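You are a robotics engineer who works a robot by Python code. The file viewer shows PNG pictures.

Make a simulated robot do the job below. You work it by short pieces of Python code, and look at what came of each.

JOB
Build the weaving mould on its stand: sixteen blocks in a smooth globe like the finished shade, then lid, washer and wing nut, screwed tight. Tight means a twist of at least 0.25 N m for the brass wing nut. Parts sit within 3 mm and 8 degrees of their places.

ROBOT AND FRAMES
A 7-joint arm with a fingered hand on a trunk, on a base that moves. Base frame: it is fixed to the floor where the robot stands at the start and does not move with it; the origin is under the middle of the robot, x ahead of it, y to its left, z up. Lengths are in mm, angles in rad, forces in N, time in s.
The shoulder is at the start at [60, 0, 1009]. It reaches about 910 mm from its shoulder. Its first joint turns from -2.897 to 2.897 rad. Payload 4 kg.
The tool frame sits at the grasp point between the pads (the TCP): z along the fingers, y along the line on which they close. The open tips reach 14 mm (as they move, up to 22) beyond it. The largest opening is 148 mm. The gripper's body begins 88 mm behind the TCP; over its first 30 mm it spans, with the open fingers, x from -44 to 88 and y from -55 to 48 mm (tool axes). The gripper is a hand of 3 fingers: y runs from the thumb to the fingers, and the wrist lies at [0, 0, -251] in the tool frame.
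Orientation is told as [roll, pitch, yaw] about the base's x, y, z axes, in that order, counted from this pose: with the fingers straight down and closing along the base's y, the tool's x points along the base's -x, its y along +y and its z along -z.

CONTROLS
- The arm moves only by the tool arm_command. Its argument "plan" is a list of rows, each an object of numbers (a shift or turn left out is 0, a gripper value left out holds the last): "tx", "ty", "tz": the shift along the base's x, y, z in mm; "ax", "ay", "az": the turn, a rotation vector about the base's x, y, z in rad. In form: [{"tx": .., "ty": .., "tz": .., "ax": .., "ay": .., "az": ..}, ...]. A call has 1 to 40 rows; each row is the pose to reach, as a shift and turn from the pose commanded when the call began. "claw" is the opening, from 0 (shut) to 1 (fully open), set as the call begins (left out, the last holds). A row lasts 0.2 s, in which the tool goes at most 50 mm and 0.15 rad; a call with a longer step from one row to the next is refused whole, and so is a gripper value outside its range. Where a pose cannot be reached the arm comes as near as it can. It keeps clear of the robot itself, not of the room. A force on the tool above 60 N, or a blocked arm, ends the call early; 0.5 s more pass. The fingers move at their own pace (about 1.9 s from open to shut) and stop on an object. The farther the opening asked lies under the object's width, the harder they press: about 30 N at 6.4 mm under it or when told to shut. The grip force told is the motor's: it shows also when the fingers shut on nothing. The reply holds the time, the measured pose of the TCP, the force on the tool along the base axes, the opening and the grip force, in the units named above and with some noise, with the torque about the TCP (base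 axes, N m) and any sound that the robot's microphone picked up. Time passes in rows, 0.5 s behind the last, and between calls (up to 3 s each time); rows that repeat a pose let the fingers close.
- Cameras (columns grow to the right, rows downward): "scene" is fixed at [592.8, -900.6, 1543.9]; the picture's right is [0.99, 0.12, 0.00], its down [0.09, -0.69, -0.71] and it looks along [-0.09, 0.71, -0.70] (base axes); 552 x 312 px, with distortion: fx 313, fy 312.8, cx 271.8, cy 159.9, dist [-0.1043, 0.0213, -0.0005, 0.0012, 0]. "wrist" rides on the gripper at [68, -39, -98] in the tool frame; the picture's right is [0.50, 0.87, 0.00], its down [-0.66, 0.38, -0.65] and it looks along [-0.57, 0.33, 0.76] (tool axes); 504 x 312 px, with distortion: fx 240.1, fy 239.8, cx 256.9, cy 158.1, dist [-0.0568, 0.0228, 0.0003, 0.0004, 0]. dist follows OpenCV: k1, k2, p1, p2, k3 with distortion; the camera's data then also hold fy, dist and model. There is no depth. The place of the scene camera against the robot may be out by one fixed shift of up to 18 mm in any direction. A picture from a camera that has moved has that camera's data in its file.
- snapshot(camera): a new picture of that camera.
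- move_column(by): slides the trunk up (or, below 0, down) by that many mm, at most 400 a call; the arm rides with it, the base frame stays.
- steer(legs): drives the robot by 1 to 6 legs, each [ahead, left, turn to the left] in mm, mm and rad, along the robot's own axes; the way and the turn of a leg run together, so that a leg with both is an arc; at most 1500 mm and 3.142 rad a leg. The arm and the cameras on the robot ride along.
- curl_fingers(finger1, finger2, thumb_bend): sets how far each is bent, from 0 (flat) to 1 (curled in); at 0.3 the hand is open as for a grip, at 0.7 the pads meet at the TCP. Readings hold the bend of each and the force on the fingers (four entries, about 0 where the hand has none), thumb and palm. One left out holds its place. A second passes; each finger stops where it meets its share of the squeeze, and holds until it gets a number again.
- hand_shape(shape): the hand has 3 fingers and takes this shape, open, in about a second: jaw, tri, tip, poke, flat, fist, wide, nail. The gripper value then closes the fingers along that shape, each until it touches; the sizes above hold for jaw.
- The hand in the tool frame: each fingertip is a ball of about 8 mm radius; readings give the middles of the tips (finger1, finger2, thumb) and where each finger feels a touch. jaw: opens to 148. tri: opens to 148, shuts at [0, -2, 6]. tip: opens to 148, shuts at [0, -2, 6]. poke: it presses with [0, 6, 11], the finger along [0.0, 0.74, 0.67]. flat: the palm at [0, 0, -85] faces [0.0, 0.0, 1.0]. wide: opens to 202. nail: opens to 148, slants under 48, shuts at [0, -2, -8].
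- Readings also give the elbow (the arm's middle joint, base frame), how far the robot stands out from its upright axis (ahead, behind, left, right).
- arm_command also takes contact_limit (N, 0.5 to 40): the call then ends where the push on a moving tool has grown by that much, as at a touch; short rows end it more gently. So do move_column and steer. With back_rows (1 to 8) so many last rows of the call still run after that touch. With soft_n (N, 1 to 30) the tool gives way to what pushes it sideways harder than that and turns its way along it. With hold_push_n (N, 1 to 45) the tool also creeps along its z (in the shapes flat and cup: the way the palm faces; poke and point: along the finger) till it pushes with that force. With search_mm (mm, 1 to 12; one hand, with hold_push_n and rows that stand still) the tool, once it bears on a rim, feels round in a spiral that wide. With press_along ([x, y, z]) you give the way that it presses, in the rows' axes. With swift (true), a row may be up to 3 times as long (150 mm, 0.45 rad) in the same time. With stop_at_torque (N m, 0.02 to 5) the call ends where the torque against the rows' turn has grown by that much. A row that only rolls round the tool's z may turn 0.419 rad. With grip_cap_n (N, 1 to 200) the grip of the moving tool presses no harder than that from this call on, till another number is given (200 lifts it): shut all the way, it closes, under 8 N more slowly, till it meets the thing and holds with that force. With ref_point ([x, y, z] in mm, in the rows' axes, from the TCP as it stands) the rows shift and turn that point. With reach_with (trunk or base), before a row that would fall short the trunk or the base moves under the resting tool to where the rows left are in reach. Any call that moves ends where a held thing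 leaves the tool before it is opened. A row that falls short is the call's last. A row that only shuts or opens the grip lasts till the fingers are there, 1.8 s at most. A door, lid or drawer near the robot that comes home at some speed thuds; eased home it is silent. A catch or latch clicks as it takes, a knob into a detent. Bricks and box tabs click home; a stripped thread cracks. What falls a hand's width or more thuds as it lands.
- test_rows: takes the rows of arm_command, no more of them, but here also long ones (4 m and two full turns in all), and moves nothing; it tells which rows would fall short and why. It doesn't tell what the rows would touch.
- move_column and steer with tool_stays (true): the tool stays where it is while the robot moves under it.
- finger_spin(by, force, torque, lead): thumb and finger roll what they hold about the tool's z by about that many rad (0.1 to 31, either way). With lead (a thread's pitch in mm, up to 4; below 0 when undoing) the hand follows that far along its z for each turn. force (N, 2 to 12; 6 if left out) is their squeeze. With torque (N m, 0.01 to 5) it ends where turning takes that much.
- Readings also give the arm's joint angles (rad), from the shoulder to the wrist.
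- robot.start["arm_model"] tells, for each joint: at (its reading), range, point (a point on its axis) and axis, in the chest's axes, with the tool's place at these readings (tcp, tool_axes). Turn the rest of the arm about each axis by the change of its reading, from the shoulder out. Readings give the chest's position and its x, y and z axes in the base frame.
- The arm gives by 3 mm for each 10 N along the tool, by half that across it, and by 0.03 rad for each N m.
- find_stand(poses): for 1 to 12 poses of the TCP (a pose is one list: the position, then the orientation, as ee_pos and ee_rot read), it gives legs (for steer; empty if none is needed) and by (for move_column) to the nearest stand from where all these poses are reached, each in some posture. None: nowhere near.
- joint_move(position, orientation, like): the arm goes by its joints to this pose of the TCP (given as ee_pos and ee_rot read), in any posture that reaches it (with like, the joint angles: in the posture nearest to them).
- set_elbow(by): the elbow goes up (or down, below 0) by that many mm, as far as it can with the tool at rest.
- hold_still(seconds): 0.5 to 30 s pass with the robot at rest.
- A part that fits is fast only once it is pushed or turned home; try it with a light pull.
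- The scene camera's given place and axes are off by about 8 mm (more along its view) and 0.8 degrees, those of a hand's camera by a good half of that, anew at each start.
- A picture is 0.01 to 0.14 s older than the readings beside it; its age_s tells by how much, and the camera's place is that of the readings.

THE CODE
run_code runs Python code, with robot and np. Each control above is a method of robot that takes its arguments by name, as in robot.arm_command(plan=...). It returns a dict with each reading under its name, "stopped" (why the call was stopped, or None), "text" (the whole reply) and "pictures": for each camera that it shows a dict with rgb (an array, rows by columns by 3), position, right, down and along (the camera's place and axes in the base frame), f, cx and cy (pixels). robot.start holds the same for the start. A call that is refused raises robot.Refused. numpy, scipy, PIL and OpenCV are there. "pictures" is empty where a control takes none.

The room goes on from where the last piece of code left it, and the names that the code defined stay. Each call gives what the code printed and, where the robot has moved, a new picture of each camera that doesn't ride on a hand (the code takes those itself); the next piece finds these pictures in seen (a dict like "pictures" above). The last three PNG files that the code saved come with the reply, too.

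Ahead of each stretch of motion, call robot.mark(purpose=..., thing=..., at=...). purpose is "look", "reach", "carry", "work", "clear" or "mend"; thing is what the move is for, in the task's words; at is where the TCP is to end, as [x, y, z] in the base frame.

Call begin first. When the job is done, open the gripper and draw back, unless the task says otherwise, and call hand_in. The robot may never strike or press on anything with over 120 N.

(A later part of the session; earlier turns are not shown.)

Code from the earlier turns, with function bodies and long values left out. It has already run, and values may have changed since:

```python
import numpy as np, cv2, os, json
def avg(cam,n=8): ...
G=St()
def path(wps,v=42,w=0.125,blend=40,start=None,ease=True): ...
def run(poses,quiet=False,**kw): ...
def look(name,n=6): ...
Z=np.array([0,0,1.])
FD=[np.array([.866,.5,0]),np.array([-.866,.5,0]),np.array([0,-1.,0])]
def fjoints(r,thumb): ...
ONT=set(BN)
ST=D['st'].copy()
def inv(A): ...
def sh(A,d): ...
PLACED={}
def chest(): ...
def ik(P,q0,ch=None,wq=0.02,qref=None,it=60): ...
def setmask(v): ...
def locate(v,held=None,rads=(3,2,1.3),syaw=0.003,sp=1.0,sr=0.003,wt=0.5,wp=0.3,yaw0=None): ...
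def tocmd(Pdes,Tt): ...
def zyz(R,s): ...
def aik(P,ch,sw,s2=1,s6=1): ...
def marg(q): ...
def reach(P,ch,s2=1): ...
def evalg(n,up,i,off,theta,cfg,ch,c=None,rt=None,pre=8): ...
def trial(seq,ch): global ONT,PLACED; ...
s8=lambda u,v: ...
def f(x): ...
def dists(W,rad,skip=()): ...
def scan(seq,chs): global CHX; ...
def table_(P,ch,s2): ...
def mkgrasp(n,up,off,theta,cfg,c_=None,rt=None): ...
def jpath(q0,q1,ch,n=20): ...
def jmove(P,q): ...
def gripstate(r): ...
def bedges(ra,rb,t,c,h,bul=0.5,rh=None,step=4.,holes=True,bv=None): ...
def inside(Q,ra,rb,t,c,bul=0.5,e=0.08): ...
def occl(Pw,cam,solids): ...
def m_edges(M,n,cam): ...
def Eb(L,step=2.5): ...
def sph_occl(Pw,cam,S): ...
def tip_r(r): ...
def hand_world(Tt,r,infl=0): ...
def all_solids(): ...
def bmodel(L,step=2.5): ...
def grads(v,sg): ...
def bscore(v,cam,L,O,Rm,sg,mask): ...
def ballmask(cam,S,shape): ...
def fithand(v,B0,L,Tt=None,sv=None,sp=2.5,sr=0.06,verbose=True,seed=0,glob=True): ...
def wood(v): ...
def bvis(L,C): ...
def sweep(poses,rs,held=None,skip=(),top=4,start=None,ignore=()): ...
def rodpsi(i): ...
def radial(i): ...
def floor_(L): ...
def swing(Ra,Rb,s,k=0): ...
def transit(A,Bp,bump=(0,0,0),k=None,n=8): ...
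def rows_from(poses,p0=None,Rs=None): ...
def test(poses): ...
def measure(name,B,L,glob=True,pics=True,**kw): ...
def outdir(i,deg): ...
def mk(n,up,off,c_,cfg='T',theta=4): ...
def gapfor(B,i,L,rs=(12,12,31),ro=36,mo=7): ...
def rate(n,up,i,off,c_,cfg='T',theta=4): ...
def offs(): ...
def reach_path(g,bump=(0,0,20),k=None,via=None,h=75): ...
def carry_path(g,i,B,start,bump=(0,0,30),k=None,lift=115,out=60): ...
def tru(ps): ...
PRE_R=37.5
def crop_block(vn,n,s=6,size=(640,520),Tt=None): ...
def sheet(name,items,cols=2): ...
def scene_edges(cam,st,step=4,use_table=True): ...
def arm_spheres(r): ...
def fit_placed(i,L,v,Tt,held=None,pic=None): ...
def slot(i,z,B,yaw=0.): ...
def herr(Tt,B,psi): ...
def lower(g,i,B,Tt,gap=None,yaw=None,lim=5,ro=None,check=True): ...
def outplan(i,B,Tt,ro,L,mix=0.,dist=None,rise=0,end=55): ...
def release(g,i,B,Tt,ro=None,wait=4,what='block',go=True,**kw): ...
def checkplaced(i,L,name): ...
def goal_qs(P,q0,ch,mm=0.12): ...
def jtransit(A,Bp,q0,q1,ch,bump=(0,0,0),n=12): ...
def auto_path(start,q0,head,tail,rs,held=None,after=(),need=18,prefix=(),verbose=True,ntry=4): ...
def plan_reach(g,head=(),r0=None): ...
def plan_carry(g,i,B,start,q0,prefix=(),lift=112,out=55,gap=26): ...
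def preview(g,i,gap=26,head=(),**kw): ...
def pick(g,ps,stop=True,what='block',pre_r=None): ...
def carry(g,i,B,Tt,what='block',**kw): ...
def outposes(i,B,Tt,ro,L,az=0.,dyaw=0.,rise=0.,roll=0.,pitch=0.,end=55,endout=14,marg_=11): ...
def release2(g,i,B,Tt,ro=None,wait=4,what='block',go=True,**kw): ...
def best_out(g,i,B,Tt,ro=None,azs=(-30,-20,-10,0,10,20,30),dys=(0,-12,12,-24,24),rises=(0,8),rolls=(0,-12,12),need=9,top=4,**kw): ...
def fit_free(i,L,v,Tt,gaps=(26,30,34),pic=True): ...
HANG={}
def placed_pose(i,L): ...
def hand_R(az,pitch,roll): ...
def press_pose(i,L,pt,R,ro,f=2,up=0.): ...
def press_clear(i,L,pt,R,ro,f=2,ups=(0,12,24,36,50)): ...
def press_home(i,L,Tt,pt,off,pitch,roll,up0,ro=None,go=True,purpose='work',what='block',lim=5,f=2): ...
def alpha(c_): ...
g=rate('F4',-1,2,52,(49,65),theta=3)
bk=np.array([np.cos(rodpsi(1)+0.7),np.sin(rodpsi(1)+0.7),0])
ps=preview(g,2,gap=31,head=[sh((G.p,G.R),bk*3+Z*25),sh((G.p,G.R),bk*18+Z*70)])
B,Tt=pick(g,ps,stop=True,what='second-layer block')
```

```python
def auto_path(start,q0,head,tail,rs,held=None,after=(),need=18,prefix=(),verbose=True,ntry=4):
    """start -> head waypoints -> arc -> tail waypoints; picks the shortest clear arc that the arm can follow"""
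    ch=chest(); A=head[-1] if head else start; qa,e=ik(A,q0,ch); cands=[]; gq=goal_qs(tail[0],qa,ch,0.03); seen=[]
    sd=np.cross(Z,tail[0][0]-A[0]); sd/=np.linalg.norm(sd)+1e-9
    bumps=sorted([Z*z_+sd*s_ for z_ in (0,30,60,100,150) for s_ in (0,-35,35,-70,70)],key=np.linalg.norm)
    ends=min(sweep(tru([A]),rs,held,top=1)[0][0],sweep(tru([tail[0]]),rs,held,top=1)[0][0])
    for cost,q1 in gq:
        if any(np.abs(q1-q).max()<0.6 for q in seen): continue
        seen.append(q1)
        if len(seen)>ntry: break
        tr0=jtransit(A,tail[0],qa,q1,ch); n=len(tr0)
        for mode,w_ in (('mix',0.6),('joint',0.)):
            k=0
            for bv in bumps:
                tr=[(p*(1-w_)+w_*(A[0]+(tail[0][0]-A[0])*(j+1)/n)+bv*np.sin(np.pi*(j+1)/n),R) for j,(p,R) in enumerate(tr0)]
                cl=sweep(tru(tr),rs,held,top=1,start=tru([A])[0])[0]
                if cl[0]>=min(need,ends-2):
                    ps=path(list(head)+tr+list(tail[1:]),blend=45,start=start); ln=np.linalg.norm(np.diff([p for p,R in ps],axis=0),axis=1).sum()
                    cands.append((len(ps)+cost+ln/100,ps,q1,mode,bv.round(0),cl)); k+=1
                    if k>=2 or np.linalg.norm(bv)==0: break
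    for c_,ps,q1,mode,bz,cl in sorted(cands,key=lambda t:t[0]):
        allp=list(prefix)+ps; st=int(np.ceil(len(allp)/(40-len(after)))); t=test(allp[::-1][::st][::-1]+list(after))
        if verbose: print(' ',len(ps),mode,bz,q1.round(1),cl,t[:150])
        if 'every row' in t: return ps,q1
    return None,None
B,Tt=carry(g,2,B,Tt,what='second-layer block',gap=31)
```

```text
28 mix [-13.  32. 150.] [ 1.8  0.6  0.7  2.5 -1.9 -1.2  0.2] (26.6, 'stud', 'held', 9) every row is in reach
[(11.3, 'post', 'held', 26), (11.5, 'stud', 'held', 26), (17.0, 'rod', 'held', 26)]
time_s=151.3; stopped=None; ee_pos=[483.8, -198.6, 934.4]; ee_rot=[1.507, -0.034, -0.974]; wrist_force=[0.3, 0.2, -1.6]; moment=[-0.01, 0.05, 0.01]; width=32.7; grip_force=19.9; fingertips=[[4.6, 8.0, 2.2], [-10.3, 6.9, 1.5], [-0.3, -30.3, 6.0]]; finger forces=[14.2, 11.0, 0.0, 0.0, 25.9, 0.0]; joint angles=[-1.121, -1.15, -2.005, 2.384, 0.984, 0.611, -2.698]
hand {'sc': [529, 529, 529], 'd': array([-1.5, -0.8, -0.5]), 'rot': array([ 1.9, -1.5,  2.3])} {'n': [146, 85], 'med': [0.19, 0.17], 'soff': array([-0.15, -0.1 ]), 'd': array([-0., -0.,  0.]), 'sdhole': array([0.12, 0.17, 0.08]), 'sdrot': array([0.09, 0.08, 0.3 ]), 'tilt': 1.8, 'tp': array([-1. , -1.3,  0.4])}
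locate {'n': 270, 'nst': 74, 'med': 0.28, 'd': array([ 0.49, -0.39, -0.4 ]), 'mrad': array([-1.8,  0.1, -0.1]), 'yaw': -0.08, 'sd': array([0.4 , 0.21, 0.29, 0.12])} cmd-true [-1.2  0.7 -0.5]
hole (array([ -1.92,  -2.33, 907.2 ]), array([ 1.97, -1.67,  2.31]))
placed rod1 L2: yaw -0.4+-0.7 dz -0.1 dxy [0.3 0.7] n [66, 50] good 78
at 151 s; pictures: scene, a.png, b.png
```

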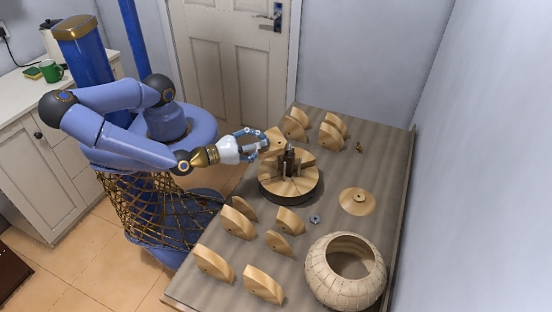

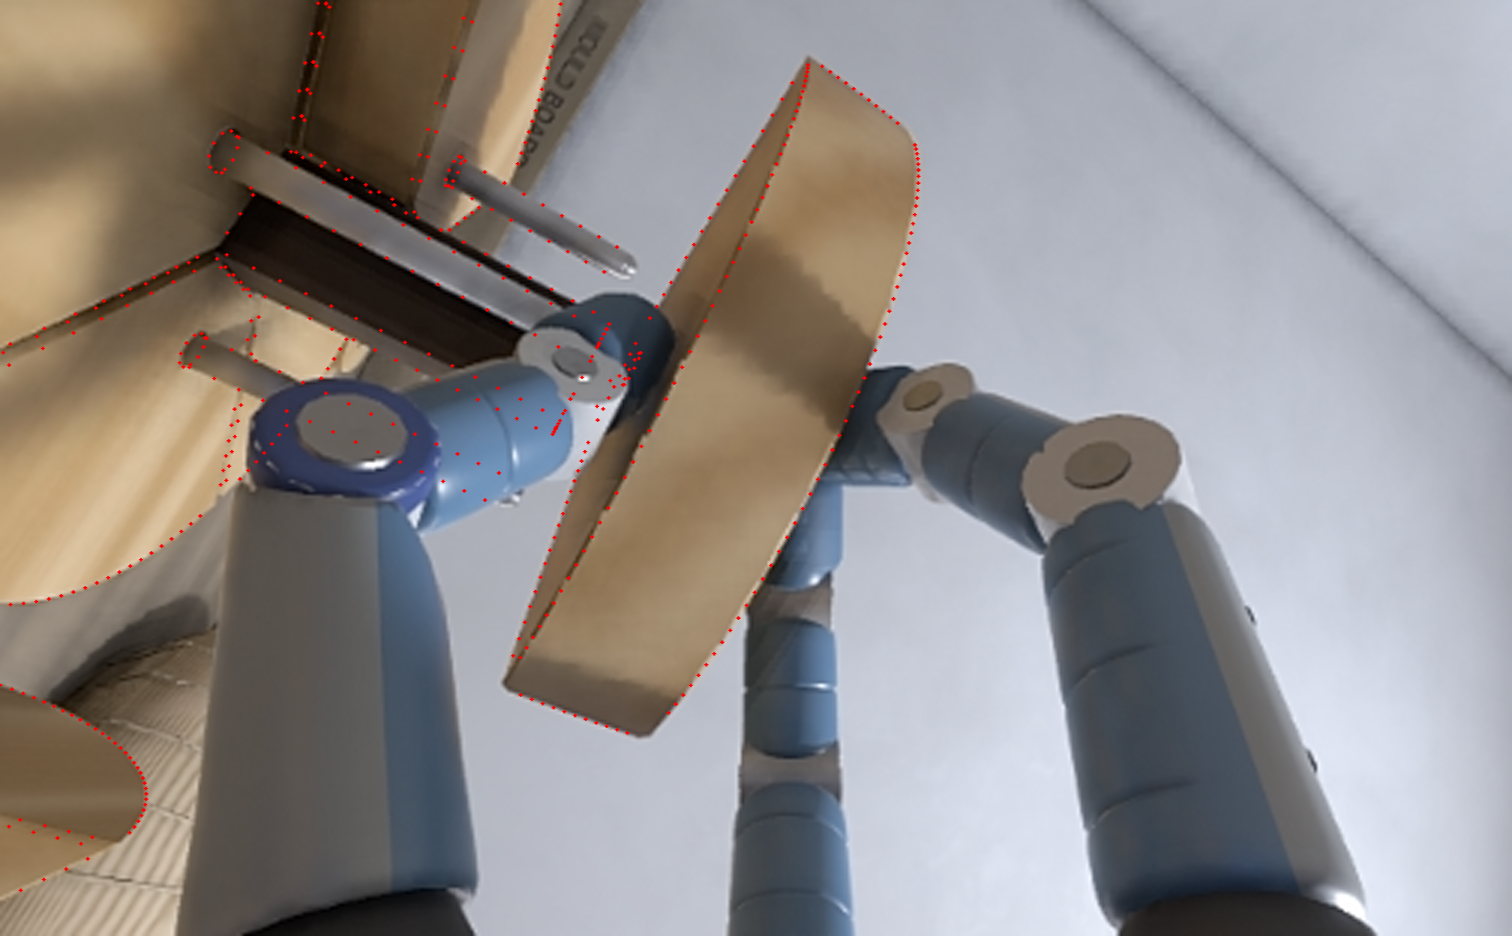

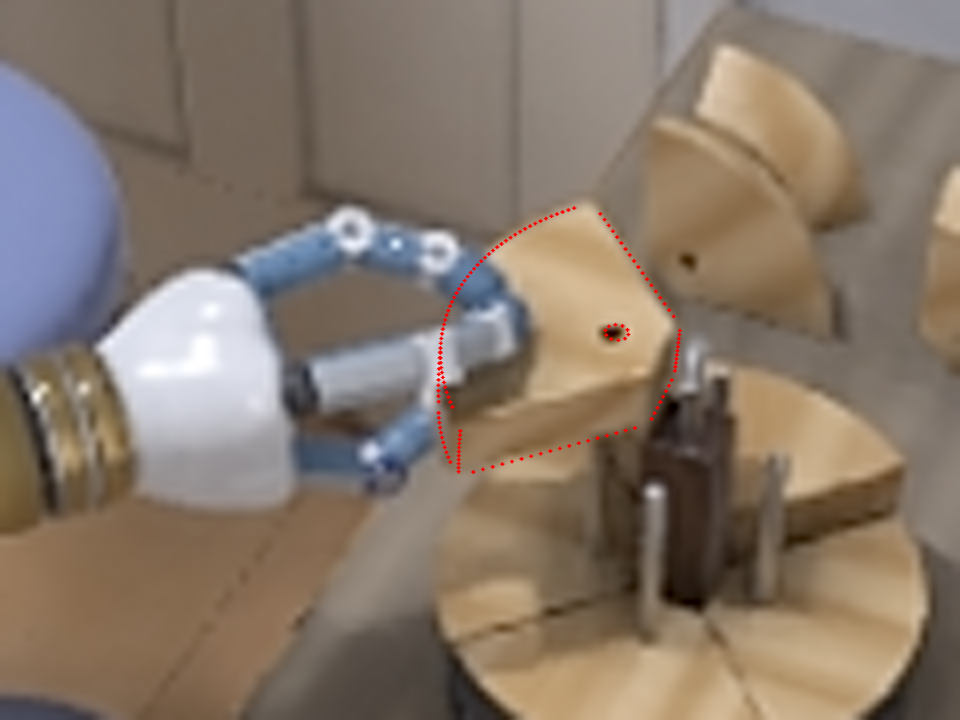

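```python
B,Tt=measure('h2'+g['n'],B,2,pics=False); print('hole',herr(Tt,B,rodpsi(2)))
B,Tt=lower(g,2,B,Tt,check=True)
tips=(np.array(G.r['fingertips'])-B[0])@B[1]; print(tips.round(1),alpha(tips[2,:2]))
opts=best_out(g,2,B,Tt,azs=(0,8,16),dys=(0,-10,10),rolls=(0,),rises=(0,))
```

```text
hand {'sc': [532, 532, 532], 'd': array([-0., -0.,  0.]), 'rot': array([0., 0., 0.])} {'n': [147, 85], 'med': [0.2, 0.19], 'soff': array([-0.15, -0.1 ]), 'd': array([ 0.,  0., -0.]), 'sdhole': array([0.12, 0.17, 0.08]), 'sdrot': array([0.09, 0.08, 0.3 ]), 'tilt': 1.8, 'tp': array([-1. , -1.3,  0.4])}
locate {'n': 270, 'nst': 74, 'med': 0.24, 'd': array([ 0.51, -0.39, -0.41]), 'mrad': array([-1.8,  0.2, -0.1]), 'yaw': -0.08, 'sd': array([0.39, 0.21, 0.28, 0.12])} cmd-true [-1.2  0.7 -0.5]
hole (array([ -1.93,  -2.35, 907.19]), array([ 1.98, -1.67,  2.32]))
gap 34.0 ('P2L1', 'Th') yaw 0.0 every row is in reach
time_s=154.1; stopped=stopped in row 11: the force on the tool changed by as much as was asked; the commanded pose now lies on the row's line, as far along as the tool got; ee_pos=[478.7, -196.0, 889.3]; ee_rot=[1.536, -0.068, -1.018]; wrist_force=[1.9, 0.5, -1.6]; moment=[-0.01, 0.03, -0.03]; width=32.5; grip_force=20.3; fingertips=[[4.6, 8.0, 2.2], [-11.5, 6.6, 1.9], [-0.3, -30.3, 6.0]]; finger forces=[14.7, 10.5, 0.1, 0.1, 26.2, 0.0]; joint angles=[-1.115, -1.326, -2.1, 2.388, 0.96, 0.538, -2.88]
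hand {'sc': [528, 528, 528], 'd': array([-0.3, -0.1, -0.1]), 'rot': array([ 0.3, -0.4, -0.5])} {'n': [146, 66], 'med': [0.22, 0.11], 'soff': array([-0.13, -0.11]), 'd': array([ 0., -0., -0.]), 'sdhole': array([0.12, 0.18, 0.09]), 'sdrot': array([0.09, 0.08, 0.3 ]), 'tilt': 1.6, 'tp': array([-0.5, -1. ,  0.9])}
locate {'n': 276, 'nst': 33, 'med': 0.35, 'd': array([-0.01, -0.64,  0.11]), 'mrad': array([ 1.3, -0.9,  0.2]), 'yaw': -0.05, 'sd': array([0.35, 0.19, 0.16, 0.15])} cmd-true [-0.5  0.7 -0.1]
hole (array([ -0.12,   0.13, 863.83]), array([ 0.27, -0.36, -0.48])) gap 48.0
[[56.8 66.8 32.7]
 [40.7 66.2 32.5]
 [49.3 63.6 -5.2]] (np.float64(12.9), np.float64(45.6))
(np.float64(8.07), {'az': 0, 'dyaw': 0, 'rise': 0, 'roll': 0}, np.float64(31.0), [(14.4, 'P2L1', 'Th', 0), (26.6, 'disc', 'cam', 6), (28.4, 'rod', 'F2', 0)], [(18.9, 'P2L2', 'Th', 0)])
(np.float64(8.07), {'az': 8, 'dyaw': 0, 'rise': 0, 'roll': 0}, np.float64(31.0), [(14.4, 'P2L1', 'Th', 0), (28.0, 'disc', 'cam', 6), (28.5, 'rod', 'F2', 0)], [(19.1, 'P2L2', 'Th', 0)])
(np.float64(8.07), {'az': 16, 'dyaw': 0, 'rise': 0, 'roll': 0}, np.float64(31.0), [(14.4, 'P2L1', 'Th', 0), (28.5, 'rod', 'F2', 0), (30.1, 'disc', 'cam', 6)], [(18.9, 'P2L2', 'Th', 0)])
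(np.float64(7.77), {'az': 0, 'dyaw': 10, 'rise': 0, 'roll': 0}, np.float64(31.0), [(14.3, 'P2L1', 'Th', 0), (28.3, 'rod', 'F2', 0), (39.0, 'disc', 'cam', 6)], [(18.9, 'P2L2', 'Th', 0)])
at 154 s; pictures: scene, a.png, b.png
```

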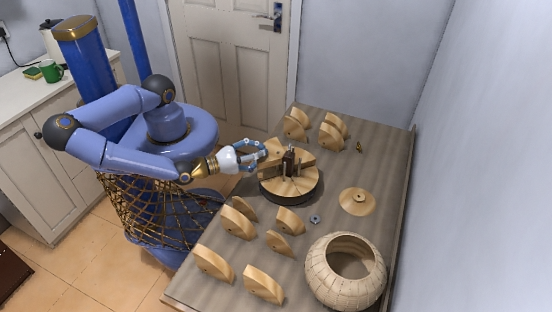

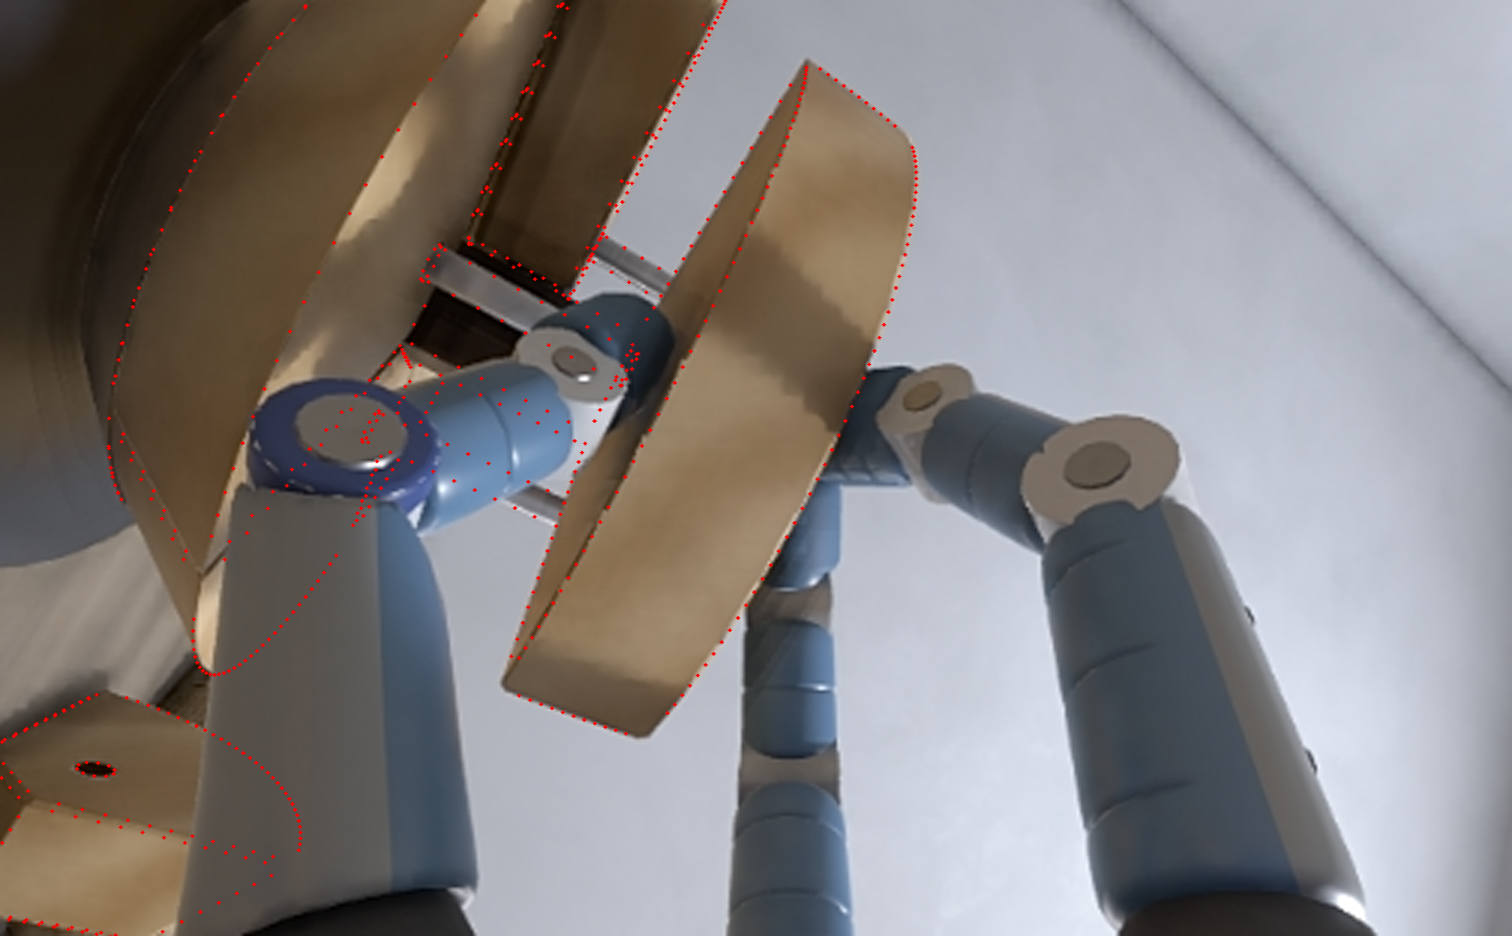

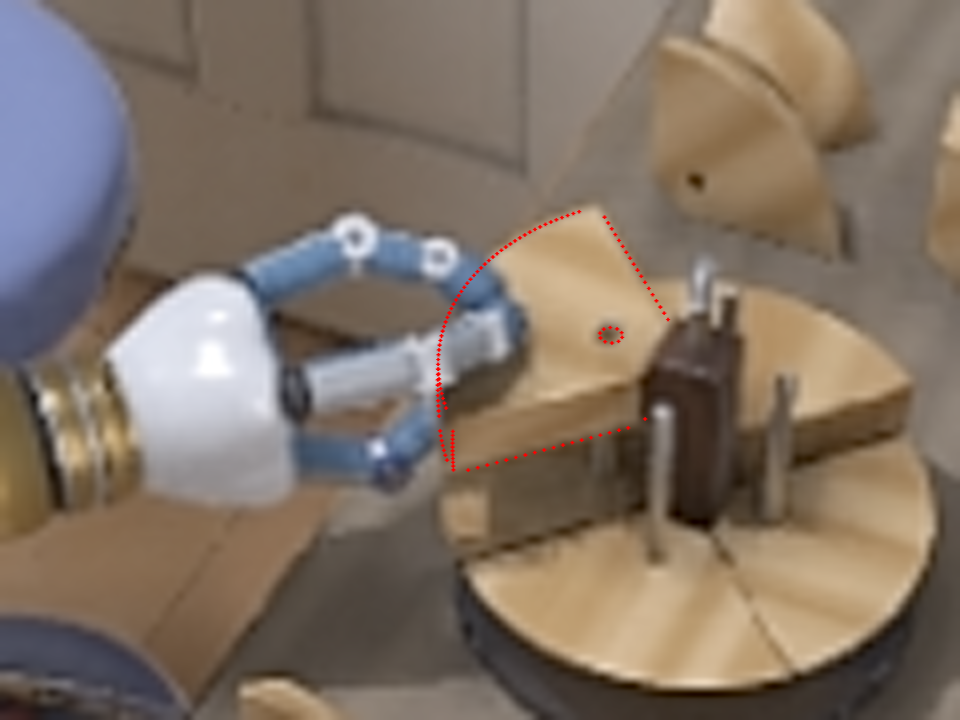

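```python
for ro in (38,44,50,56,62,68):
    o,dist=outposes(2,B,Tt,ro,2,az=5); tip=Tt[0]+Tt[1]@(FD[2]*ro+[0,0,6])
    print(ro,'block gap',round(tip[2]+5.5-floor_(2),1),sweep(o,[ro]*3,top=3,start=Tt),test([tocmd(P,Tt) for P in o])[:80])
print(np.round(fjoints(56,True),1))
```

```text
38 block gap 40.9 [(14.2, 'P2L1', 'Th', 0), (27.4, 'disc', 'cam', 6), (28.6, 'rod', 'F2', 0)] every row is in reach
44 block gap 34.9 [(11.9, 'P2L1', 'Th', 0), (27.4, 'disc', 'cam', 6), (30.5, 'rod', 'F2', 0)] every row is in reach
50 block gap 29.0 [(9.2, 'P2L1', 'Th', 0), (27.4, 'disc', 'cam', 6), (33.2, 'rod', 'F2', 0)] every row is in reach
56 block gap 23.0 [(6.4, 'P2L1', 'Th', 0), (27.4, 'disc', 'cam', 6), (33.2, 'post', 'F2', 0)] every row is in reach
62 block gap 17.0 [(2.8, 'P2L1', 'Th', 0), (27.4, 'disc', 'cam', 6), (32.3, 'post', 'F2', 0)] every row is in reach
68 block gap 11.0 [(-0.8, 'P2L1', 'Th', 0), (27.4, 'disc', 'cam', 6), (27.7, 'plate', 'Th', 0)] every row is in reach
[[ 38.5 -87.7]
 [ 68.4 -46.4]
 [ 58.6 -14.8]
 [ 56.    6. ]]
at 154 s; pictures: scene
```

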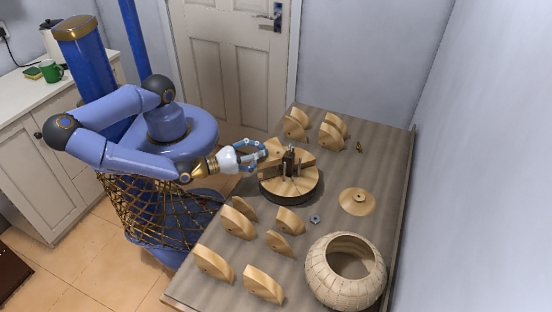

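```python
def release2(g,i,B,Tt,ro=None,wait=4,what='block',go=True,**kw):
    L=g['L']; ro=ro or PRE_R; P0=(G.p.copy(),G.R.copy()); o,dist=outposes(i,B,Tt,ro,L,**kw); ps=[P0]*wait+[tocmd(P,Tt) for P in o]
    cl=sweep(o,[ro]*3,top=3,start=Tt); PLACED[(i,L)]=g['n']; c2=sweep(o[-3:],[ro]*3,top=1); del PLACED[(i,L)]; t=test(ps); print(dist,cl,c2,t[:120])
    if not go or 'every row' not in t or cl[0][0]<0.3: print('NOT MOVED'); return None
    robot.mark(purpose='clear',thing=what,at=ps[-1][0].tolist())
    r=run(ps,claw=(2*ro-16)/148); print([l for l in r['text'].split('\n') if ':' not in l or 'sound' in l]); PLACED[(i,L)]=g['n']; G.ro=ro
    v=look('r'+g['n'],6); setmask(v); v['sv']=avg('scene',8); Tt,yw,info,pw=locate(v); G.off=G.p-Tt[0]
    x,Pw=fit_free(i,L,v,Tt,gaps=(0,8,16,24,32)); G.x=x
    if x[1]>2.5: HANG[(i,L)]=Pw; print('HANGS')
    else: fit_placed(i,L,v,Tt)
    return Tt
Tt2=release2(g,2,B,Tt,ro=57,wait=6,az=5,end=45,what='second-layer block')
if Tt2 is not None: Tt=Tt2
```

```text
31.0 [(5.8, 'P2L1', 'Th', 0), (27.4, 'disc', 'cam', 6), (33.0, 'post', 'F2', 0)] [(11.3, 'P2L2', 'Th', 0)] every row is in reach
time_s=158.8; stopped=None; ee_pos=[433.8, -185.6, 933.8]; ee_rot=[1.536, -0.068, -1.018]; wrist_force=[-0.7, 0.7, -0.4]; moment=[0.01, 0.04, -0.03]; width=99.4; grip_force=0.1; fingertips=[[49.3, 28.8, 5.9], [-49.3, 27.4, 6.0], [0.2, -57.0, 6.0]]; finger forces=[0.0, 0.1, 0.0, 0.0, 0.0, 0.0]; joint angles=[-0.942, -1.162, -2.035, 2.525, 0.942, 0.621, -2.803]
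[]
rod2 L2: yaw 3.2 gap 0.9+-0.2 dxy [-0.5 -0.1] droop 1.5 side -0.3 n [101, 84] good 110
placed rod2 L2: yaw -1.3+-0.5 dz 0.4 dxy [-0.6  0.9] n [111, 52] good 104
at 159 s; pictures: scene, a.png, b.png
```

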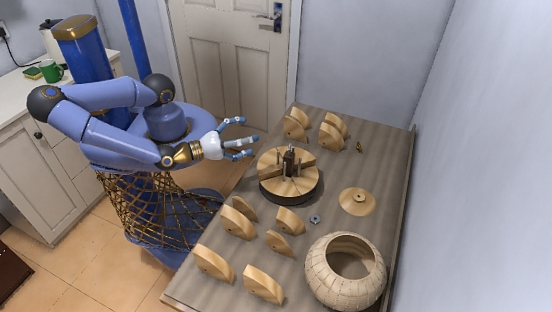

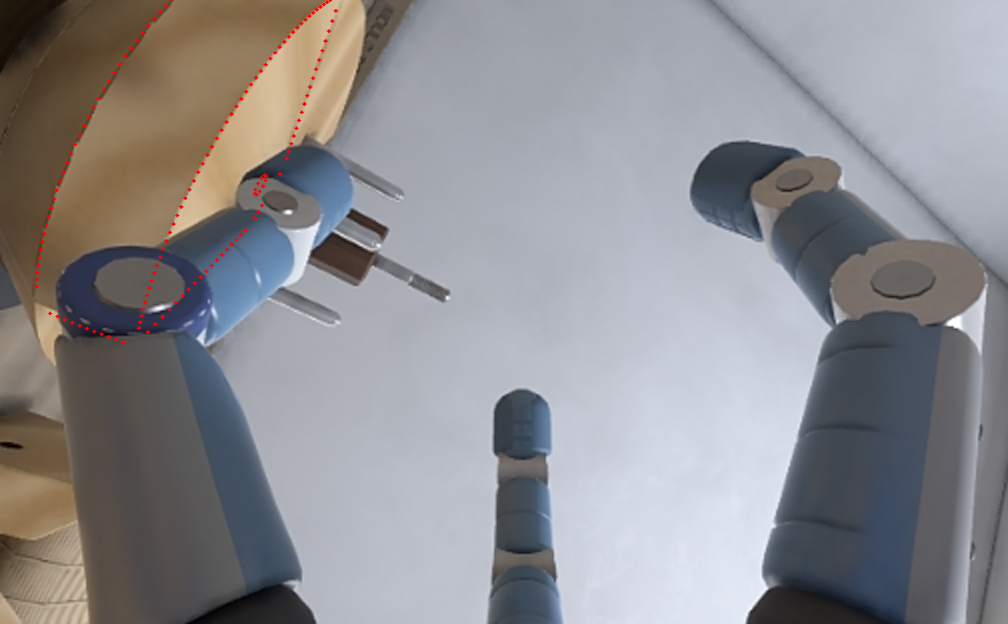

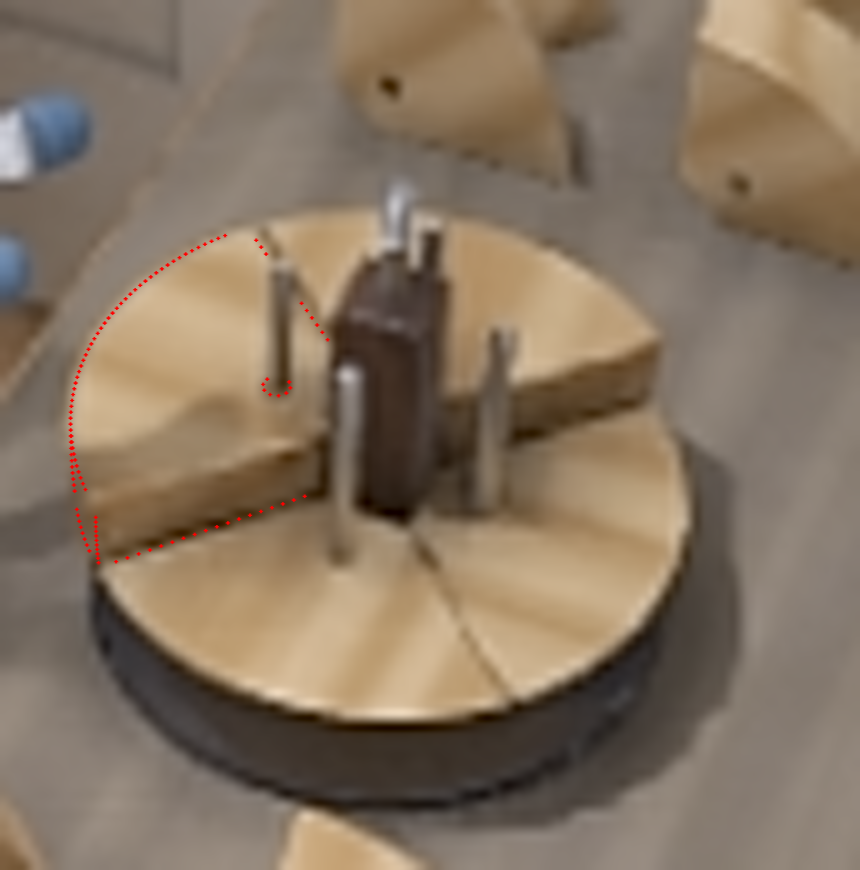

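```python
ch=chest(); print(ch[0])
for n,up,i,off,c_ in (('N0',1,0,85,(47,64)),('F0',1,0,80,(47,64)),('F0',1,3,58,(49,65)),('N0',1,3,58,(49,65))):
    g_=rate(n,up,i,off,c_,theta=3); Bq=inv(g_['GR'])
    for P in (g_['pk'],slot(i,ST[4]+12,Bq),slot(i,floor_(2)+55,Bq)):
        print('   ',[(lambda r:(r[0],None if r[1] is None else r[1].round(1),r[2]))(reach(P,ch,s2)) for s2 in (1,-1)])
```

```text
[  55.4  -79.7 1008.6]
N0 L2 rod0 off85 T (47, 64) m [23.  7. 20.] own 3.3 pick (34.8, 'table', 'F1') gap 44.0 ('P0L1', 'Th') (13.5, 'rod', 'F1') IK 0.6 0.33 0.36
    [(np.float64(0.6), array([ 0.3,  1.1, -1.3,  2. , -1.2, -1.4, -0.5]), (-80, 80)), (np.float64(0.47), array([-1.1, -1. , -2. ,  2. , -1.1,  0.3, -1.6]), (-60, 80))]
    [(np.float64(0.36), array([ 1.1,  1.6,  1.4,  0.9,  0.1,  1.7, -1.7]), (10, 80)), (np.float64(0.12), array([-2.2, -1.3, -2.4,  0.9, -2.5, -1.8,  1.1]), (40, 50))]
    [(np.float64(0.34), array([ 1.1,  1.6,  1.4,  0.8,  0. ,  1.7, -1.8]), (10, 80)), (np.float64(0.05), array([-2.2, -1.4, -2.4,  0.8,  0.6,  1.8, -2.1]), None)]
F0 L2 rod0 off80 T (47, 64) m [23.  8. 20.] own 3.3 pick (11.3, 'N0', 'cam') gap 62.0 ('F3', 'cam') (24.1, 'rod', 'F1') IK 1.07 0.16 0.18
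    [(np.float64(1.07), array([ 0.5,  1. , -0.9,  1.5, -1.6, -0.9, -0.1]), (-80, 80)), (np.float64(0.38), array([-1.5, -1.1, -2.1,  1.5, -1. ,  0.5, -1.6]), (-50, 70))]
    [(np.float64(0.18), array([ 1. ,  1.6,  1.4,  0.6,  0. ,  1.8, -1.7]), (30, 80)), (np.float64(0.04), array([-2.2, -1.4, -2.4,  0.6, -2.5, -1.9,  1.2]), None)]
    [(np.float64(0.15), array([ 1. ,  1.6,  1.2,  0.6,  0.2,  1.9, -1.8]), (30, 80)), (np.float64(-0.04), array([-2.3, -1.5, -2.5,  0.6,  0.6,  1.9, -2. ]), None)]
F0 L2 rod3 off58 T (49, 65) m [28.  8. 18.] own 3.3 pick (45.2, 'shade', 'F2') gap 42.0 ('N3', 'neck') (26.0, 'rod', 'F1') IK 1.01 0.29 0.24
    [(np.float64(1.01), array([ 1.2,  1. ,  0.6,  1. , -0.5,  1. , -1.9]), (-80, 80)), (np.float64(0.32), array([-1.8, -1.2, -2.2,  1. , -0.9,  1.1, -1.8]), (-80, 80))]
    [(np.float64(0.24), array([ 0.8,  0.7, -0.3,  2.3, -1.2, -1.6,  0.2]), (-30, 80)), (np.float64(0.24), array([-1.3, -0.9, -2.2,  2.3, -1.5, -0.8,  0.1]), (-30, 70))]
    [(np.float64(0.27), array([ 2.1,  1.6,  1.2,  2.3, -2. , -0.2,  0.2]), (-30, 80)), (np.float64(0.27), array([-1.3, -1.1, -2.2,  2.3, -1.6, -0.7, -0. ]), (-30, 70))]
N0 L2 rod3 off58 T (49, 65) m [28.  8. 18.] own 3.3 pick (48.0, 'F0', 'F2') gap 42.0 ('N3', 'neck') (26.0, 'rod', 'F1') IK 0.91 0.29 0.24
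    [(np.float64(0.91), array([ 1.8,  1.1,  1.3,  1.7, -1.2,  1.1, -1.6]), (-80, 80)), (np.float64(0.48), array([-1.4, -1. , -2. ,  1.7, -1. ,  0.9, -1.7]), (-50, 80))]
    [(np.float64(0.24), array([ 0.8,  0.7, -0.3,  2.3, -1.2, -1.6,  0.2]), (-30, 80)), (np.float64(0.24), array([-1.3, -0.9, -2.2,  2.3, -1.5, -0.8,  0.1]), (-30, 70))]
    [(np.float64(0.27), array([ 2.1,  1.6,  1.2,  2.3, -2. , -0.2,  0.2]), (-30, 80)), (np.float64(0.27), array([-1.3, -1.1, -2.2,  2.3, -1.6, -0.7, -0. ]), (-30, 70))]
at 159 s; pictures: none, as the robot has not moved
```

```python
g=rate('N0',1,0,85,(47,64),theta=3); a_=g['e']+Z; a_/=np.linalg.norm(a_); g['a']=a_
q0=np.array(G.r['joint angles']); ch=chest()
for dpre in (48,80):
  pre=sh(sh(g['pk'],offs()),a_*dpre); print(dpre,pre[0].round(0))
  for sw in range(-60,81,20):
    for s6 in (1,-1):
        o=aik(pre,ch,np.radians(sw),1,s6)
        if o is None or marg(o[0])<0.15: continue
        jp=jpath(q0,o[0],ch,24); Pp=np.array([p for p,R in jp]); d=Pp[-1]-Pp[0]; d/=np.linalg.norm(d); dev=np.linalg.norm(np.cross(Pp-Pp[0],d),axis=1).max()
        print(sw,s6,o[0].round(1),'dq',np.abs(o[0]-q0).max().round(1),np.linalg.norm(o[0]-q0).round(1),'dev',dev.round(0),'z',Pp[:,2].min().round(0),Pp[:,2].max().round(0),sweep(tru(jp)[1:-1],[57]*3,top=1))
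```

```text
N0 L2 rod0 off85 T (47, 64) m [23.  7. 20.] own 3.3 pick (34.8, 'table', 'F1') gap 44.0 ('P0L1', 'Th') (13.5, 'rod', 'F1') IK 0.6 0.33 0.36
48 [ 391. -535.  875.]
-60 1 [ 0.3  1.1 -1.4  2.   1.8  1.4  2.7] dq 5.5 6.2 dev 175.0 z 875.0 1069.0 [(17.0, 'N0', 'F1', 22)]
-60 -1 [ 0.3  1.1 -1.4  2.  -1.3 -1.4 -0.5] dq 2.3 4.7 dev 327.0 z 863.0 1179.0 [(14.6, 'N0', 'F1', 22)]
-40 1 [ 0.4  0.8 -1.1  2.   1.7  1.2  2.6] dq 5.4 6.1 dev 172.0 z 875.0 1066.0 [(15.6, 'N0', 'F1', 22)]
-40 -1 [ 0.4  0.8 -1.1  2.  -1.5 -1.2 -0.5] dq 2.4 4.6 dev 282.0 z 875.0 1137.0 [(10.5, 'N0', 'F1', 22)]
-20 1 [ 0.7  0.6 -0.7  2.   1.5  0.9  2.6] dq 5.4 6.1 dev 184.0 z 875.0 1078.0 [(13.1, 'N0', 'F1', 22)]
-20 -1 [ 0.7  0.6 -0.7  2.  -1.7 -0.9 -0.5] dq 2.6 4.7 dev 261.0 z 875.0 1118.0 [(7.2, 'N0', 'F1', 22)]
0 1 [1.3 0.5 0.  2.  1.2 0.6 2.7] dq 5.5 6.5 dev 207.0 z 875.0 1101.0 [(8.4, 'N0', 'F1', 22)]
0 -1 [ 1.3  0.5  0.   2.  -1.9 -0.6 -0.4] dq 2.9 5.2 dev 258.0 z 875.0 1118.0 [(3.5, 'N0', 'F1', 22)]
20 -1 [ 1.8  0.6  0.7  2.  -2.5 -0.3 -0. ] dq 3.4 6.2 dev 240.0 z 875.0 1101.0 [(0.1, 'N0', 'F1', 21)]
40 1 [ 2.1  0.8  1.1  2.  -0.5  0.3 -2.1] dq 3.1 5.1 dev 157.0 z 833.0 1049.0 [(-11.6, 'N0', 'Th', 21)]
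40 -1 [ 2.1  0.8  1.1  2.   2.6 -0.3  1. ] dq 3.8 6.4 dev 249.0 z 847.0 1140.0 [(14.2, 'N0', 'Th', 21)]
60 1 [ 2.2  1.1  1.4  2.  -1.2  0.5 -1.6] dq 3.4 5.7 dev 123.0 z 777.0 1016.0 [(-22.8, 'N2', 'F2', 20)]
60 -1 [ 2.2  1.1  1.4  2.   2.  -0.5  1.5] dq 4.3 6.9 dev 207.0 z 798.0 1101.0 [(-15.6, 'N0', 'Th', 21)]
80 1 [ 2.2  1.3  1.6  2.  -1.4  0.8 -1.5] dq 3.6 6.1 dev 182.0 z 733.0 1002.0 [(-18.8, 'N0', 'Th', 22)]
80 -1 [ 2.2  1.3  1.6  2.   1.7 -0.8  1.6] dq 4.4 7.2 dev 178.0 z 749.0 1075.0 [(-21.5, 'N2', 'palm', 20)]
80 [ 381. -532.  905.]
-60 1 [ 0.3  1.  -1.4  2.   1.8  1.5  2.7] dq 5.5 6.2 dev 158.0 z 905.0 1070.0 [(31.6, 'N0', 'F1', 22)]
-60 -1 [ 0.3  1.  -1.4  2.  -1.4 -1.5 -0.4] dq 2.4 4.7 dev 301.0 z 859.0 1189.0 [(23.9, 'N2', 'F2', 3)]
-40 1 [ 0.4  0.7 -1.2  2.   1.6  1.2  2.7] dq 5.5 6.1 dev 152.0 z 905.0 1065.0 [(29.9, 'N0', 'F1', 22)]
-40 -1 [ 0.4  0.7 -1.2  2.  -1.5 -1.2 -0.5] dq 2.5 4.6 dev 255.0 z 874.0 1146.0 [(33.0, 'N3', 'Th', 2)]
-20 1 [ 0.7  0.5 -0.8  2.   1.4  0.9  2.7] dq 5.5 6.1 dev 164.0 z 905.0 1077.0 [(28.2, 'N0', 'F1', 22)]
-20 -1 [ 0.7  0.5 -0.8  2.  -1.7 -0.9 -0.5] dq 2.7 4.7 dev 236.0 z 897.0 1129.0 [(28.5, 'N3', 'Th', 2)]
0 1 [1.3 0.4 0.  2.  1.1 0.6 2.8] dq 5.6 6.6 dev 194.0 z 905.0 1106.0 [(22.1, 'N0', 'F1', 22)]
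0 -1 [ 1.3  0.4  0.   2.  -2.  -0.6 -0.3] dq 3.0 5.3 dev 245.0 z 905.0 1138.0 [(27.3, 'N0', 'F1', 22)]
20 -1 [ 1.9  0.5  0.8  2.  -2.6 -0.4  0.1] dq 3.5 6.4 dev 230.0 z 905.0 1122.0 [(16.9, 'N0', 'F1', 22)]
40 1 [ 2.2  0.7  1.2  2.  -0.4  0.4 -2.2] dq 3.2 5.1 dev 147.0 z 854.0 1058.0 [(-11.2, 'N0', 'Th', 21)]
60 1 [ 2.3  1.   1.4  2.  -1.1  0.6 -1.7] dq 3.5 5.7 dev 125.0 z 796.0 1024.0 [(-21.8, 'N2', 'F2', 20)]
60 -1 [ 2.3  1.   1.4  2.   2.1 -0.6  1.4] dq 4.2 6.9 dev 196.0 z 818.0 1109.0 [(-11.1, 'N2', 'F2', 20)]
80 1 [ 2.3  1.3  1.6  2.  -1.4  0.8 -1.5] dq 3.7 6.1 dev 180.0 z 751.0 1008.0 [(-17.2, 'N3', 'F2', 20)]
80 -1 [ 2.3  1.3  1.6  2.   1.8 -0.8  1.6] dq 4.4 7.3 dev 167.0 z 768.0 1081.0 [(-17.9, 'N2', 'F2', 21)]
at 159 s; pictures: none, as the robot has not moved
```

```python
res_=[]
for dpre in (100,140,180):
 for dxy in ((0,0),(30,0),(0,40),(30,40)):
  pre=sh(sh(g['pk'],offs()),a_*dpre+np.r_[dxy,0])
  for sw in range(20,61,5):
        o=aik(pre,ch,np.radians(sw),1,1)
        if o is None or marg(o[0])<0.15: continue
        jp=jpath(q0,o[0],ch,24); Pp=np.array([p for p,R in jp]); d=Pp[-1]-Pp[0]; d/=np.linalg.norm(d); dev=np.linalg.norm(np.cross(Pp-Pp[0],d),axis=1).max(); ln=np.linalg.norm(np.diff(Pp,axis=0),axis=1).sum()
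        cl=sweep(tru(jp)[2:],[57]*3,top=1)[0]
        if cl[0]>20 and dev<190: res_.append((round(ln+dpre),dpre,dxy,sw,o[0].round(1),'dev',dev.round(0),'z',Pp[:,2].min().round(0),Pp[:,2].max().round(0),cl,Pp))
res_.sort(key=lambda t:t[0])
for r_ in res_[:14]: print(r_[:-1])
print(res_[0][-1].round(0))
print([ (l.get('time_s'),l['text'][:200]) for l in G.log if 'joint' in l.get('text','')[:60]][:3])
```

```text
(604, 100, (30, 40), 25, array([ 2.1,  0.5,  1.1,  2.1,  0.3,  0.3, -2.7]), 'dev', np.float64(167.0), 'z', np.float64(904.0), np.float64(1088.0), (25.0, 'N2', 'F1', 21))
(608, 100, (0, 40), 25, array([ 2.2,  0.5,  1.1,  2.1,  0.3,  0.3, -2.8]), 'dev', np.float64(164.0), 'z', np.float64(902.0), np.float64(1088.0), (31.8, 'N0', 'Th', 20))
(613, 100, (30, 40), 30, array([ 2.1,  0.6,  1.2,  2.1, -0. ,  0.3, -2.4]), 'dev', np.float64(155.0), 'z', np.float64(890.0), np.float64(1074.0), (22.8, 'N2', 'F1', 21))
(630, 100, (30, 0), 25, array([ 2. ,  0.5,  0.9,  2. ,  0.3,  0.4, -2.7]), 'dev', np.float64(176.0), 'z', np.float64(912.0), np.float64(1098.0), (35.5, 'N0', 'F1', 22))
(631, 100, (0, 0), 25, array([ 2.1,  0.5,  1. ,  2. ,  0.3,  0.4, -2.8]), 'dev', np.float64(173.0), 'z', np.float64(910.0), np.float64(1096.0), (28.8, 'N0', 'F1', 22))
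(635, 100, (30, 0), 30, array([ 2. ,  0.6,  1. ,  2. ,  0. ,  0.4, -2.5]), 'dev', np.float64(166.0), 'z', np.float64(900.0), np.float64(1087.0), (34.3, 'N0', 'Th', 20))
(637, 100, (0, 0), 30, array([ 2.1,  0.6,  1.1,  2. ,  0.1,  0.4, -2.6]), 'dev', np.float64(163.0), 'z', np.float64(898.0), np.float64(1086.0), (28.2, 'N0', 'Th', 20))
(637, 140, (30, 40), 20, array([ 2.2,  0.4,  1.1,  2.1,  0.4,  0.4, -2.8]), 'dev', np.float64(166.0), 'z', np.float64(933.0), np.float64(1111.0), (58.0, 'N2', 'F1', 20))
(644, 140, (30, 40), 25, array([ 2.3,  0.4,  1.2,  2.1,  0.2,  0.4, -2.6]), 'dev', np.float64(155.0), 'z', np.float64(930.0), np.float64(1100.0), (43.3, 'N2', 'F1', 19))
(651, 140, (0, 40), 25, array([ 2.4,  0.4,  1.3,  2.1,  0.3,  0.4, -2.7]), 'dev', np.float64(152.0), 'z', np.float64(926.0), np.float64(1100.0), (56.0, 'N2', 'F1', 21))
(654, 140, (30, 40), 30, array([ 2.3,  0.5,  1.3,  2.1, -0. ,  0.4, -2.4]), 'dev', np.float64(143.0), 'z', np.float64(914.0), np.float64(1087.0), (33.9, 'N2', 'F1', 20))
(661, 140, (30, 0), 20, array([ 2. ,  0.4,  0.9,  1.9,  0.4,  0.5, -2.8]), 'dev', np.float64(173.0), 'z', np.float64(933.0), np.float64(1119.0), (63.7, 'N0', 'F1', 22))
(661, 140, (0, 40), 30, array([ 2.4,  0.5,  1.4,  2.1,  0.1,  0.4, -2.5]), 'dev', np.float64(141.0), 'z', np.float64(910.0), np.float64(1087.0), (40.6, 'N0', 'Th', 19))
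(664, 140, (30, 0), 25, array([ 2.1,  0.5,  1. ,  1.9,  0.2,  0.5, -2.7]), 'dev', np.float64(164.0), 'z', np.float64(933.0), np.float64(1109.0), (61.5, 'N0', 'F1', 21))
[[ 435. -188.  933.]
 [ 430. -226.  958.]
 [ 421. -259.  983.]
 [ 411. -287. 1007.]
 [ 400. -309. 1029.]
 [ 389. -328. 1048.]
 [ 381. -343. 1064.]
 [ 374. -355. 1076.]
 [ 370. -365. 1084.]
 [ 368. -374. 1088.]
 [ 368. -384. 1086.]
 [ 369. -393. 1080.]
 [ 371. -403. 1069.]
 [ 373. -413. 1053.]
 [ 375. -423. 1035.]
 [ 377. -432. 1014.]
 [ 378. -440.  992.]
 [ 379. -447.  969.]
 [ 380. -452.  948.]
 [ 383. -457.  930.]
 [ 386. -461.  915.]
 [ 391. -466.  906.]
 [ 396. -472.  904.]
 [ 401. -480.  910.]
 [ 404. -491.  924.]]
[]
at 159 s; pictures: none, as the robot has not moved
```

```python
pre=sh(sh(g['pk'],offs()),a_*140+np.r_[25,8,0]); q1=aik(pre,ch,np.radians(24),1,1)[0]; print(q1.round(2))
robot.mark(purpose='reach',thing='second-layer block',at=g['pk'][0].tolist())
r=jmove(pre,q1)
```

```text
[ 2.13  0.45  1.06  1.97  0.26  0.46 -2.7 ]
time_s=164.0; stopped=None; ee_pos=[386.0, -518.8, 960.0]; ee_rot=[-0.046, -0.7, -0.286]; wrist_force=[0.3, 0.3, -0.2]; moment=[0.01, 0.01, -0.05]; width=99.4; grip_force=0.0; fingertips=[[49.3, 28.8, 5.9], [-49.3, 27.4, 6.0], [0.2, -57.0, 6.0]]; finger forces=[0.0, 0.0, 0.0, 0.1, 0.0, 0.1]; joint angles=[2.138, 0.468, 1.077, 1.969, 0.232, 0.456, -2.667]
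at 164 s; pictures: scene
```

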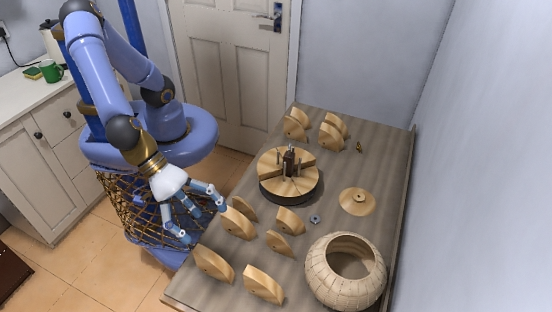

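```python
def relplan(B,i,L,gaps=range(30,84,4),azs=(-16,-8,0,8,16),dys=(0,),th_r=30.,need=4.,verbose=True,rolls=(0,)):
    """for each hand height: widest opening that still clears, and the best straight way out"""
    out=[]; old=G.r; G.r=dict(old); G.r['fingertips']=[[6,8,2],[-6,8,2],[0,-th_r,6]]; ch=chest()
    for gp in gaps:
        P=slot(i,floor_(L)+gp,B); c0=sweep([P],[12,12,th_r],top=1,ignore=('rod',))[0]; best=None
        if c0[0]<need: continue
        for ro in range(78,35,-3):
            fg=(P[0]+P[1]@(FD[2]*ro+[0,0,6]))[2]+5.5-floor_(L)
            if fg<17: continue
            c1=sweep([P],[ro]*3,top=1,ignore=('rod',))[0]
            if c1[0]<need: continue
            cs=[]
            for az in azs:
                for dy in dys:
                  for roll in rolls:
                    o,dist=outposes(i,B,P,ro,L,az=az,dyaw=dy,roll=roll,end=45); cl=sweep(o,[ro]*3,top=6,start=P); oth=[c for c in cl if not c[1].startswith('P') and c[1] not in('rod','post')]
                    cs.append((min(cl[0][0],oth[0][0]-4,need+1)-0.02*abs(az)-0.04*abs(dy)-0.04*abs(roll),az,dy,roll,cl[:2],min(reach(Q,ch)[0] for Q in (o[0],o[-4],o[-1]))))
            cs.sort(key=lambda t:-t[0])
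            if cs[0][0]>need-1.2: best=(gp,ro,round(fg,1))+cs[0][1:]; break
        if best: out.append(best); print(best) if verbose else None
        if len(out)>=4: break
    G.r=old; return out
_=relplan(inv(g['GR']),0,2,gaps=range(44,80,4),th_r=31)
pk=sh(g['pk'],offs()); ps=path([sh(pk,a_*85),sh(pk,a_*48)]); print(len(ps),sweep(tru(ps),[50]*3,top=2),test(ps+[pk]))
ONT.discard('N0'); pc,q2=plan_carry(g,0,inv(g['GR']),pk,ik(pk,np.array(G.r['joint angles']))[0],prefix=ps+[pk],gap=52); ONT.add('N0')
```

```text
(60, 72, np.float64(19.8), 0, 0, 0, [(8.0, 'P0L1', 'Th', 0), (9.7, 'F3', 'cam', 0)], -9)
(64, 78, np.float64(17.8), 0, 0, 0, [(6.0, 'P0L1', 'Th', 0), (8.7, 'stud', 'F1', 0)], -9)
(68, 78, np.float64(21.8), 0, 0, 0, [(10.0, 'P0L1', 'Th', 0), (10.1, 'stud', 'F1', 0)], -9)
(72, 78, np.float64(25.8), 0, 0, 0, [(12.3, 'stud', 'F1', 0), (14.0, 'P0L1', 'Th', 0)], -9)
4 [(16.8, 'N0', 'F1', 3), (71.6, 'F0', 'F2', 3)] every row is in reach
at 164 s; pictures: scene
```

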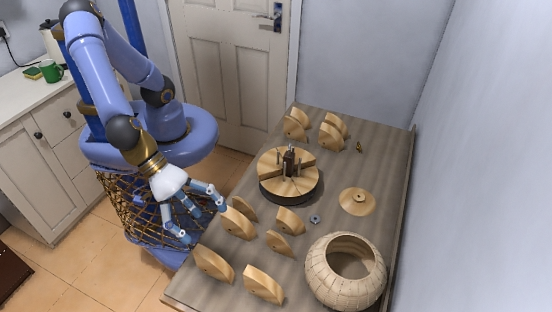

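```python
def relplan(B,i,L,gaps=range(30,84,4),azs=(-16,-8,0,8,16),dys=(0,),th_r=30.,need=4.,verbose=True,rolls=(0,),nmax=3,ikm=0.1):
    """for each hand height: widest opening that still clears, and the best straight way out"""
    out=[]; old=G.r; G.r=dict(old); G.r['fingertips']=[[6,8,2],[-6,8,2],[0,-th_r,6]]; ch=chest()
    for gp in gaps:
        P=slot(i,floor_(L)+gp,B); c0=sweep([P],[12,12,th_r],top=1,ignore=('rod',))[0]; best=None
        if c0[0]<need: continue
        for ro in range(78,35,-3):
            fg=(P[0]+P[1]@(FD[2]*ro+[0,0,6]))[2]+5.5-floor_(L)
            if fg<17: continue
            if fg>30: break
            c1=sweep([P],[ro]*3,top=1,ignore=('rod',))[0]
            if c1[0]<need: continue
            cs=[]
            for az in azs:
                for dy in dys:
                  for roll in rolls:
                    o,dist=outposes(i,B,P,ro,L,az=az,dyaw=dy,roll=roll,end=45); m=min(reach(Q,ch)[0] for Q in (o[-4],o[-1]))
                    if m<ikm: continue
                    cl=sweep(o,[ro]*3,top=8,start=P); oth=[c for c in cl if not c[1].startswith('P') and c[1] not in('rod','post')]
                    cs.append((min(cl[0][0],oth[0][0]-4,need+1)-0.01*abs(az)-0.02*abs(dy)-0.02*abs(roll),az,dy,roll,cl[:2],m))
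            cs.sort(key=lambda t:-t[0])
            if cs and cs[0][0]>need-1.2: best=(gp,ro,round(float(fg),1))+cs[0][1:]; break
        if best: out.append(best); print(best) if verbose else None
        if len(out)>=nmax: break
    G.r=old; return out
for off in (85,90,95):
    g_=rate('N0',1,0,off,(47,65),theta=3); ONT.discard('N0'); _=relplan(inv(g_['GR']),0,2,gaps=range(52,76,4),th_r=31,azs=(0,-10,-20,-30,-40),dys=(0,-8),nmax=2); ONT.add('N0')
```

```text
N0 L2 rod0 off85 T (47, 65) m [24.  6. 19.] own 3.3 pick (35.8, 'table', 'F1') gap 58.0 ('F3', 'cam') (21.0, 'rod', 'F1') IK 0.6 0.33 0.35
(60, 72, 19.8, 0, -8, 0, [(8.0, 'P0L1', 'Th', 0), (9.7, 'F3', 'cam', 0)], np.float64(0.45))
(64, 78, 17.8, 0, -8, 0, [(6.0, 'P0L1', 'Th', 0), (9.5, 'stud', 'F1', 0)], np.float64(0.45))
N0 L2 rod0 off90 T (47, 65) m [23.  6. 19.] own 3.3 pick (33.9, 'table', 'F1') gap 46.0 ('F2', 'wrist') (13.0, 'rod', 'F1') IK 0.56 0.48 0.49
(52, 54, 29.7, 0, -8, 0, [(4.1, 'P0L1', 'Th', 0), (6.1, 'P3L1', 'Th', 0)], np.float64(0.58))
(56, 69, 18.8, 0, -8, 0, [(5.6, 'P0L1', 'Th', 0), (6.7, 'P3L1', 'Th', 0)], np.float64(0.58))
N0 L2 rod0 off95 T (47, 65) m [23.  6. 19.] own 3.3 pick (30.6, 'table', 'F1') gap 50.0 ('F2', 'wrist') (13.1, 'rod', 'F1') IK 0.53 0.6 0.61
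(56, 69, 18.8, 0, 0, 0, [(5.1, 'P0L1', 'Th', 0), (5.5, 'P3L1', 'Th', 0)], np.float64(0.51))
(60, 72, 19.8, 0, 0, 0, [(8.0, 'P0L1', 'Th', 0), (8.6, 'stud', 'F1', 0)], np.float64(0.51))
at 164 s; pictures: none, as the robot has not moved
```

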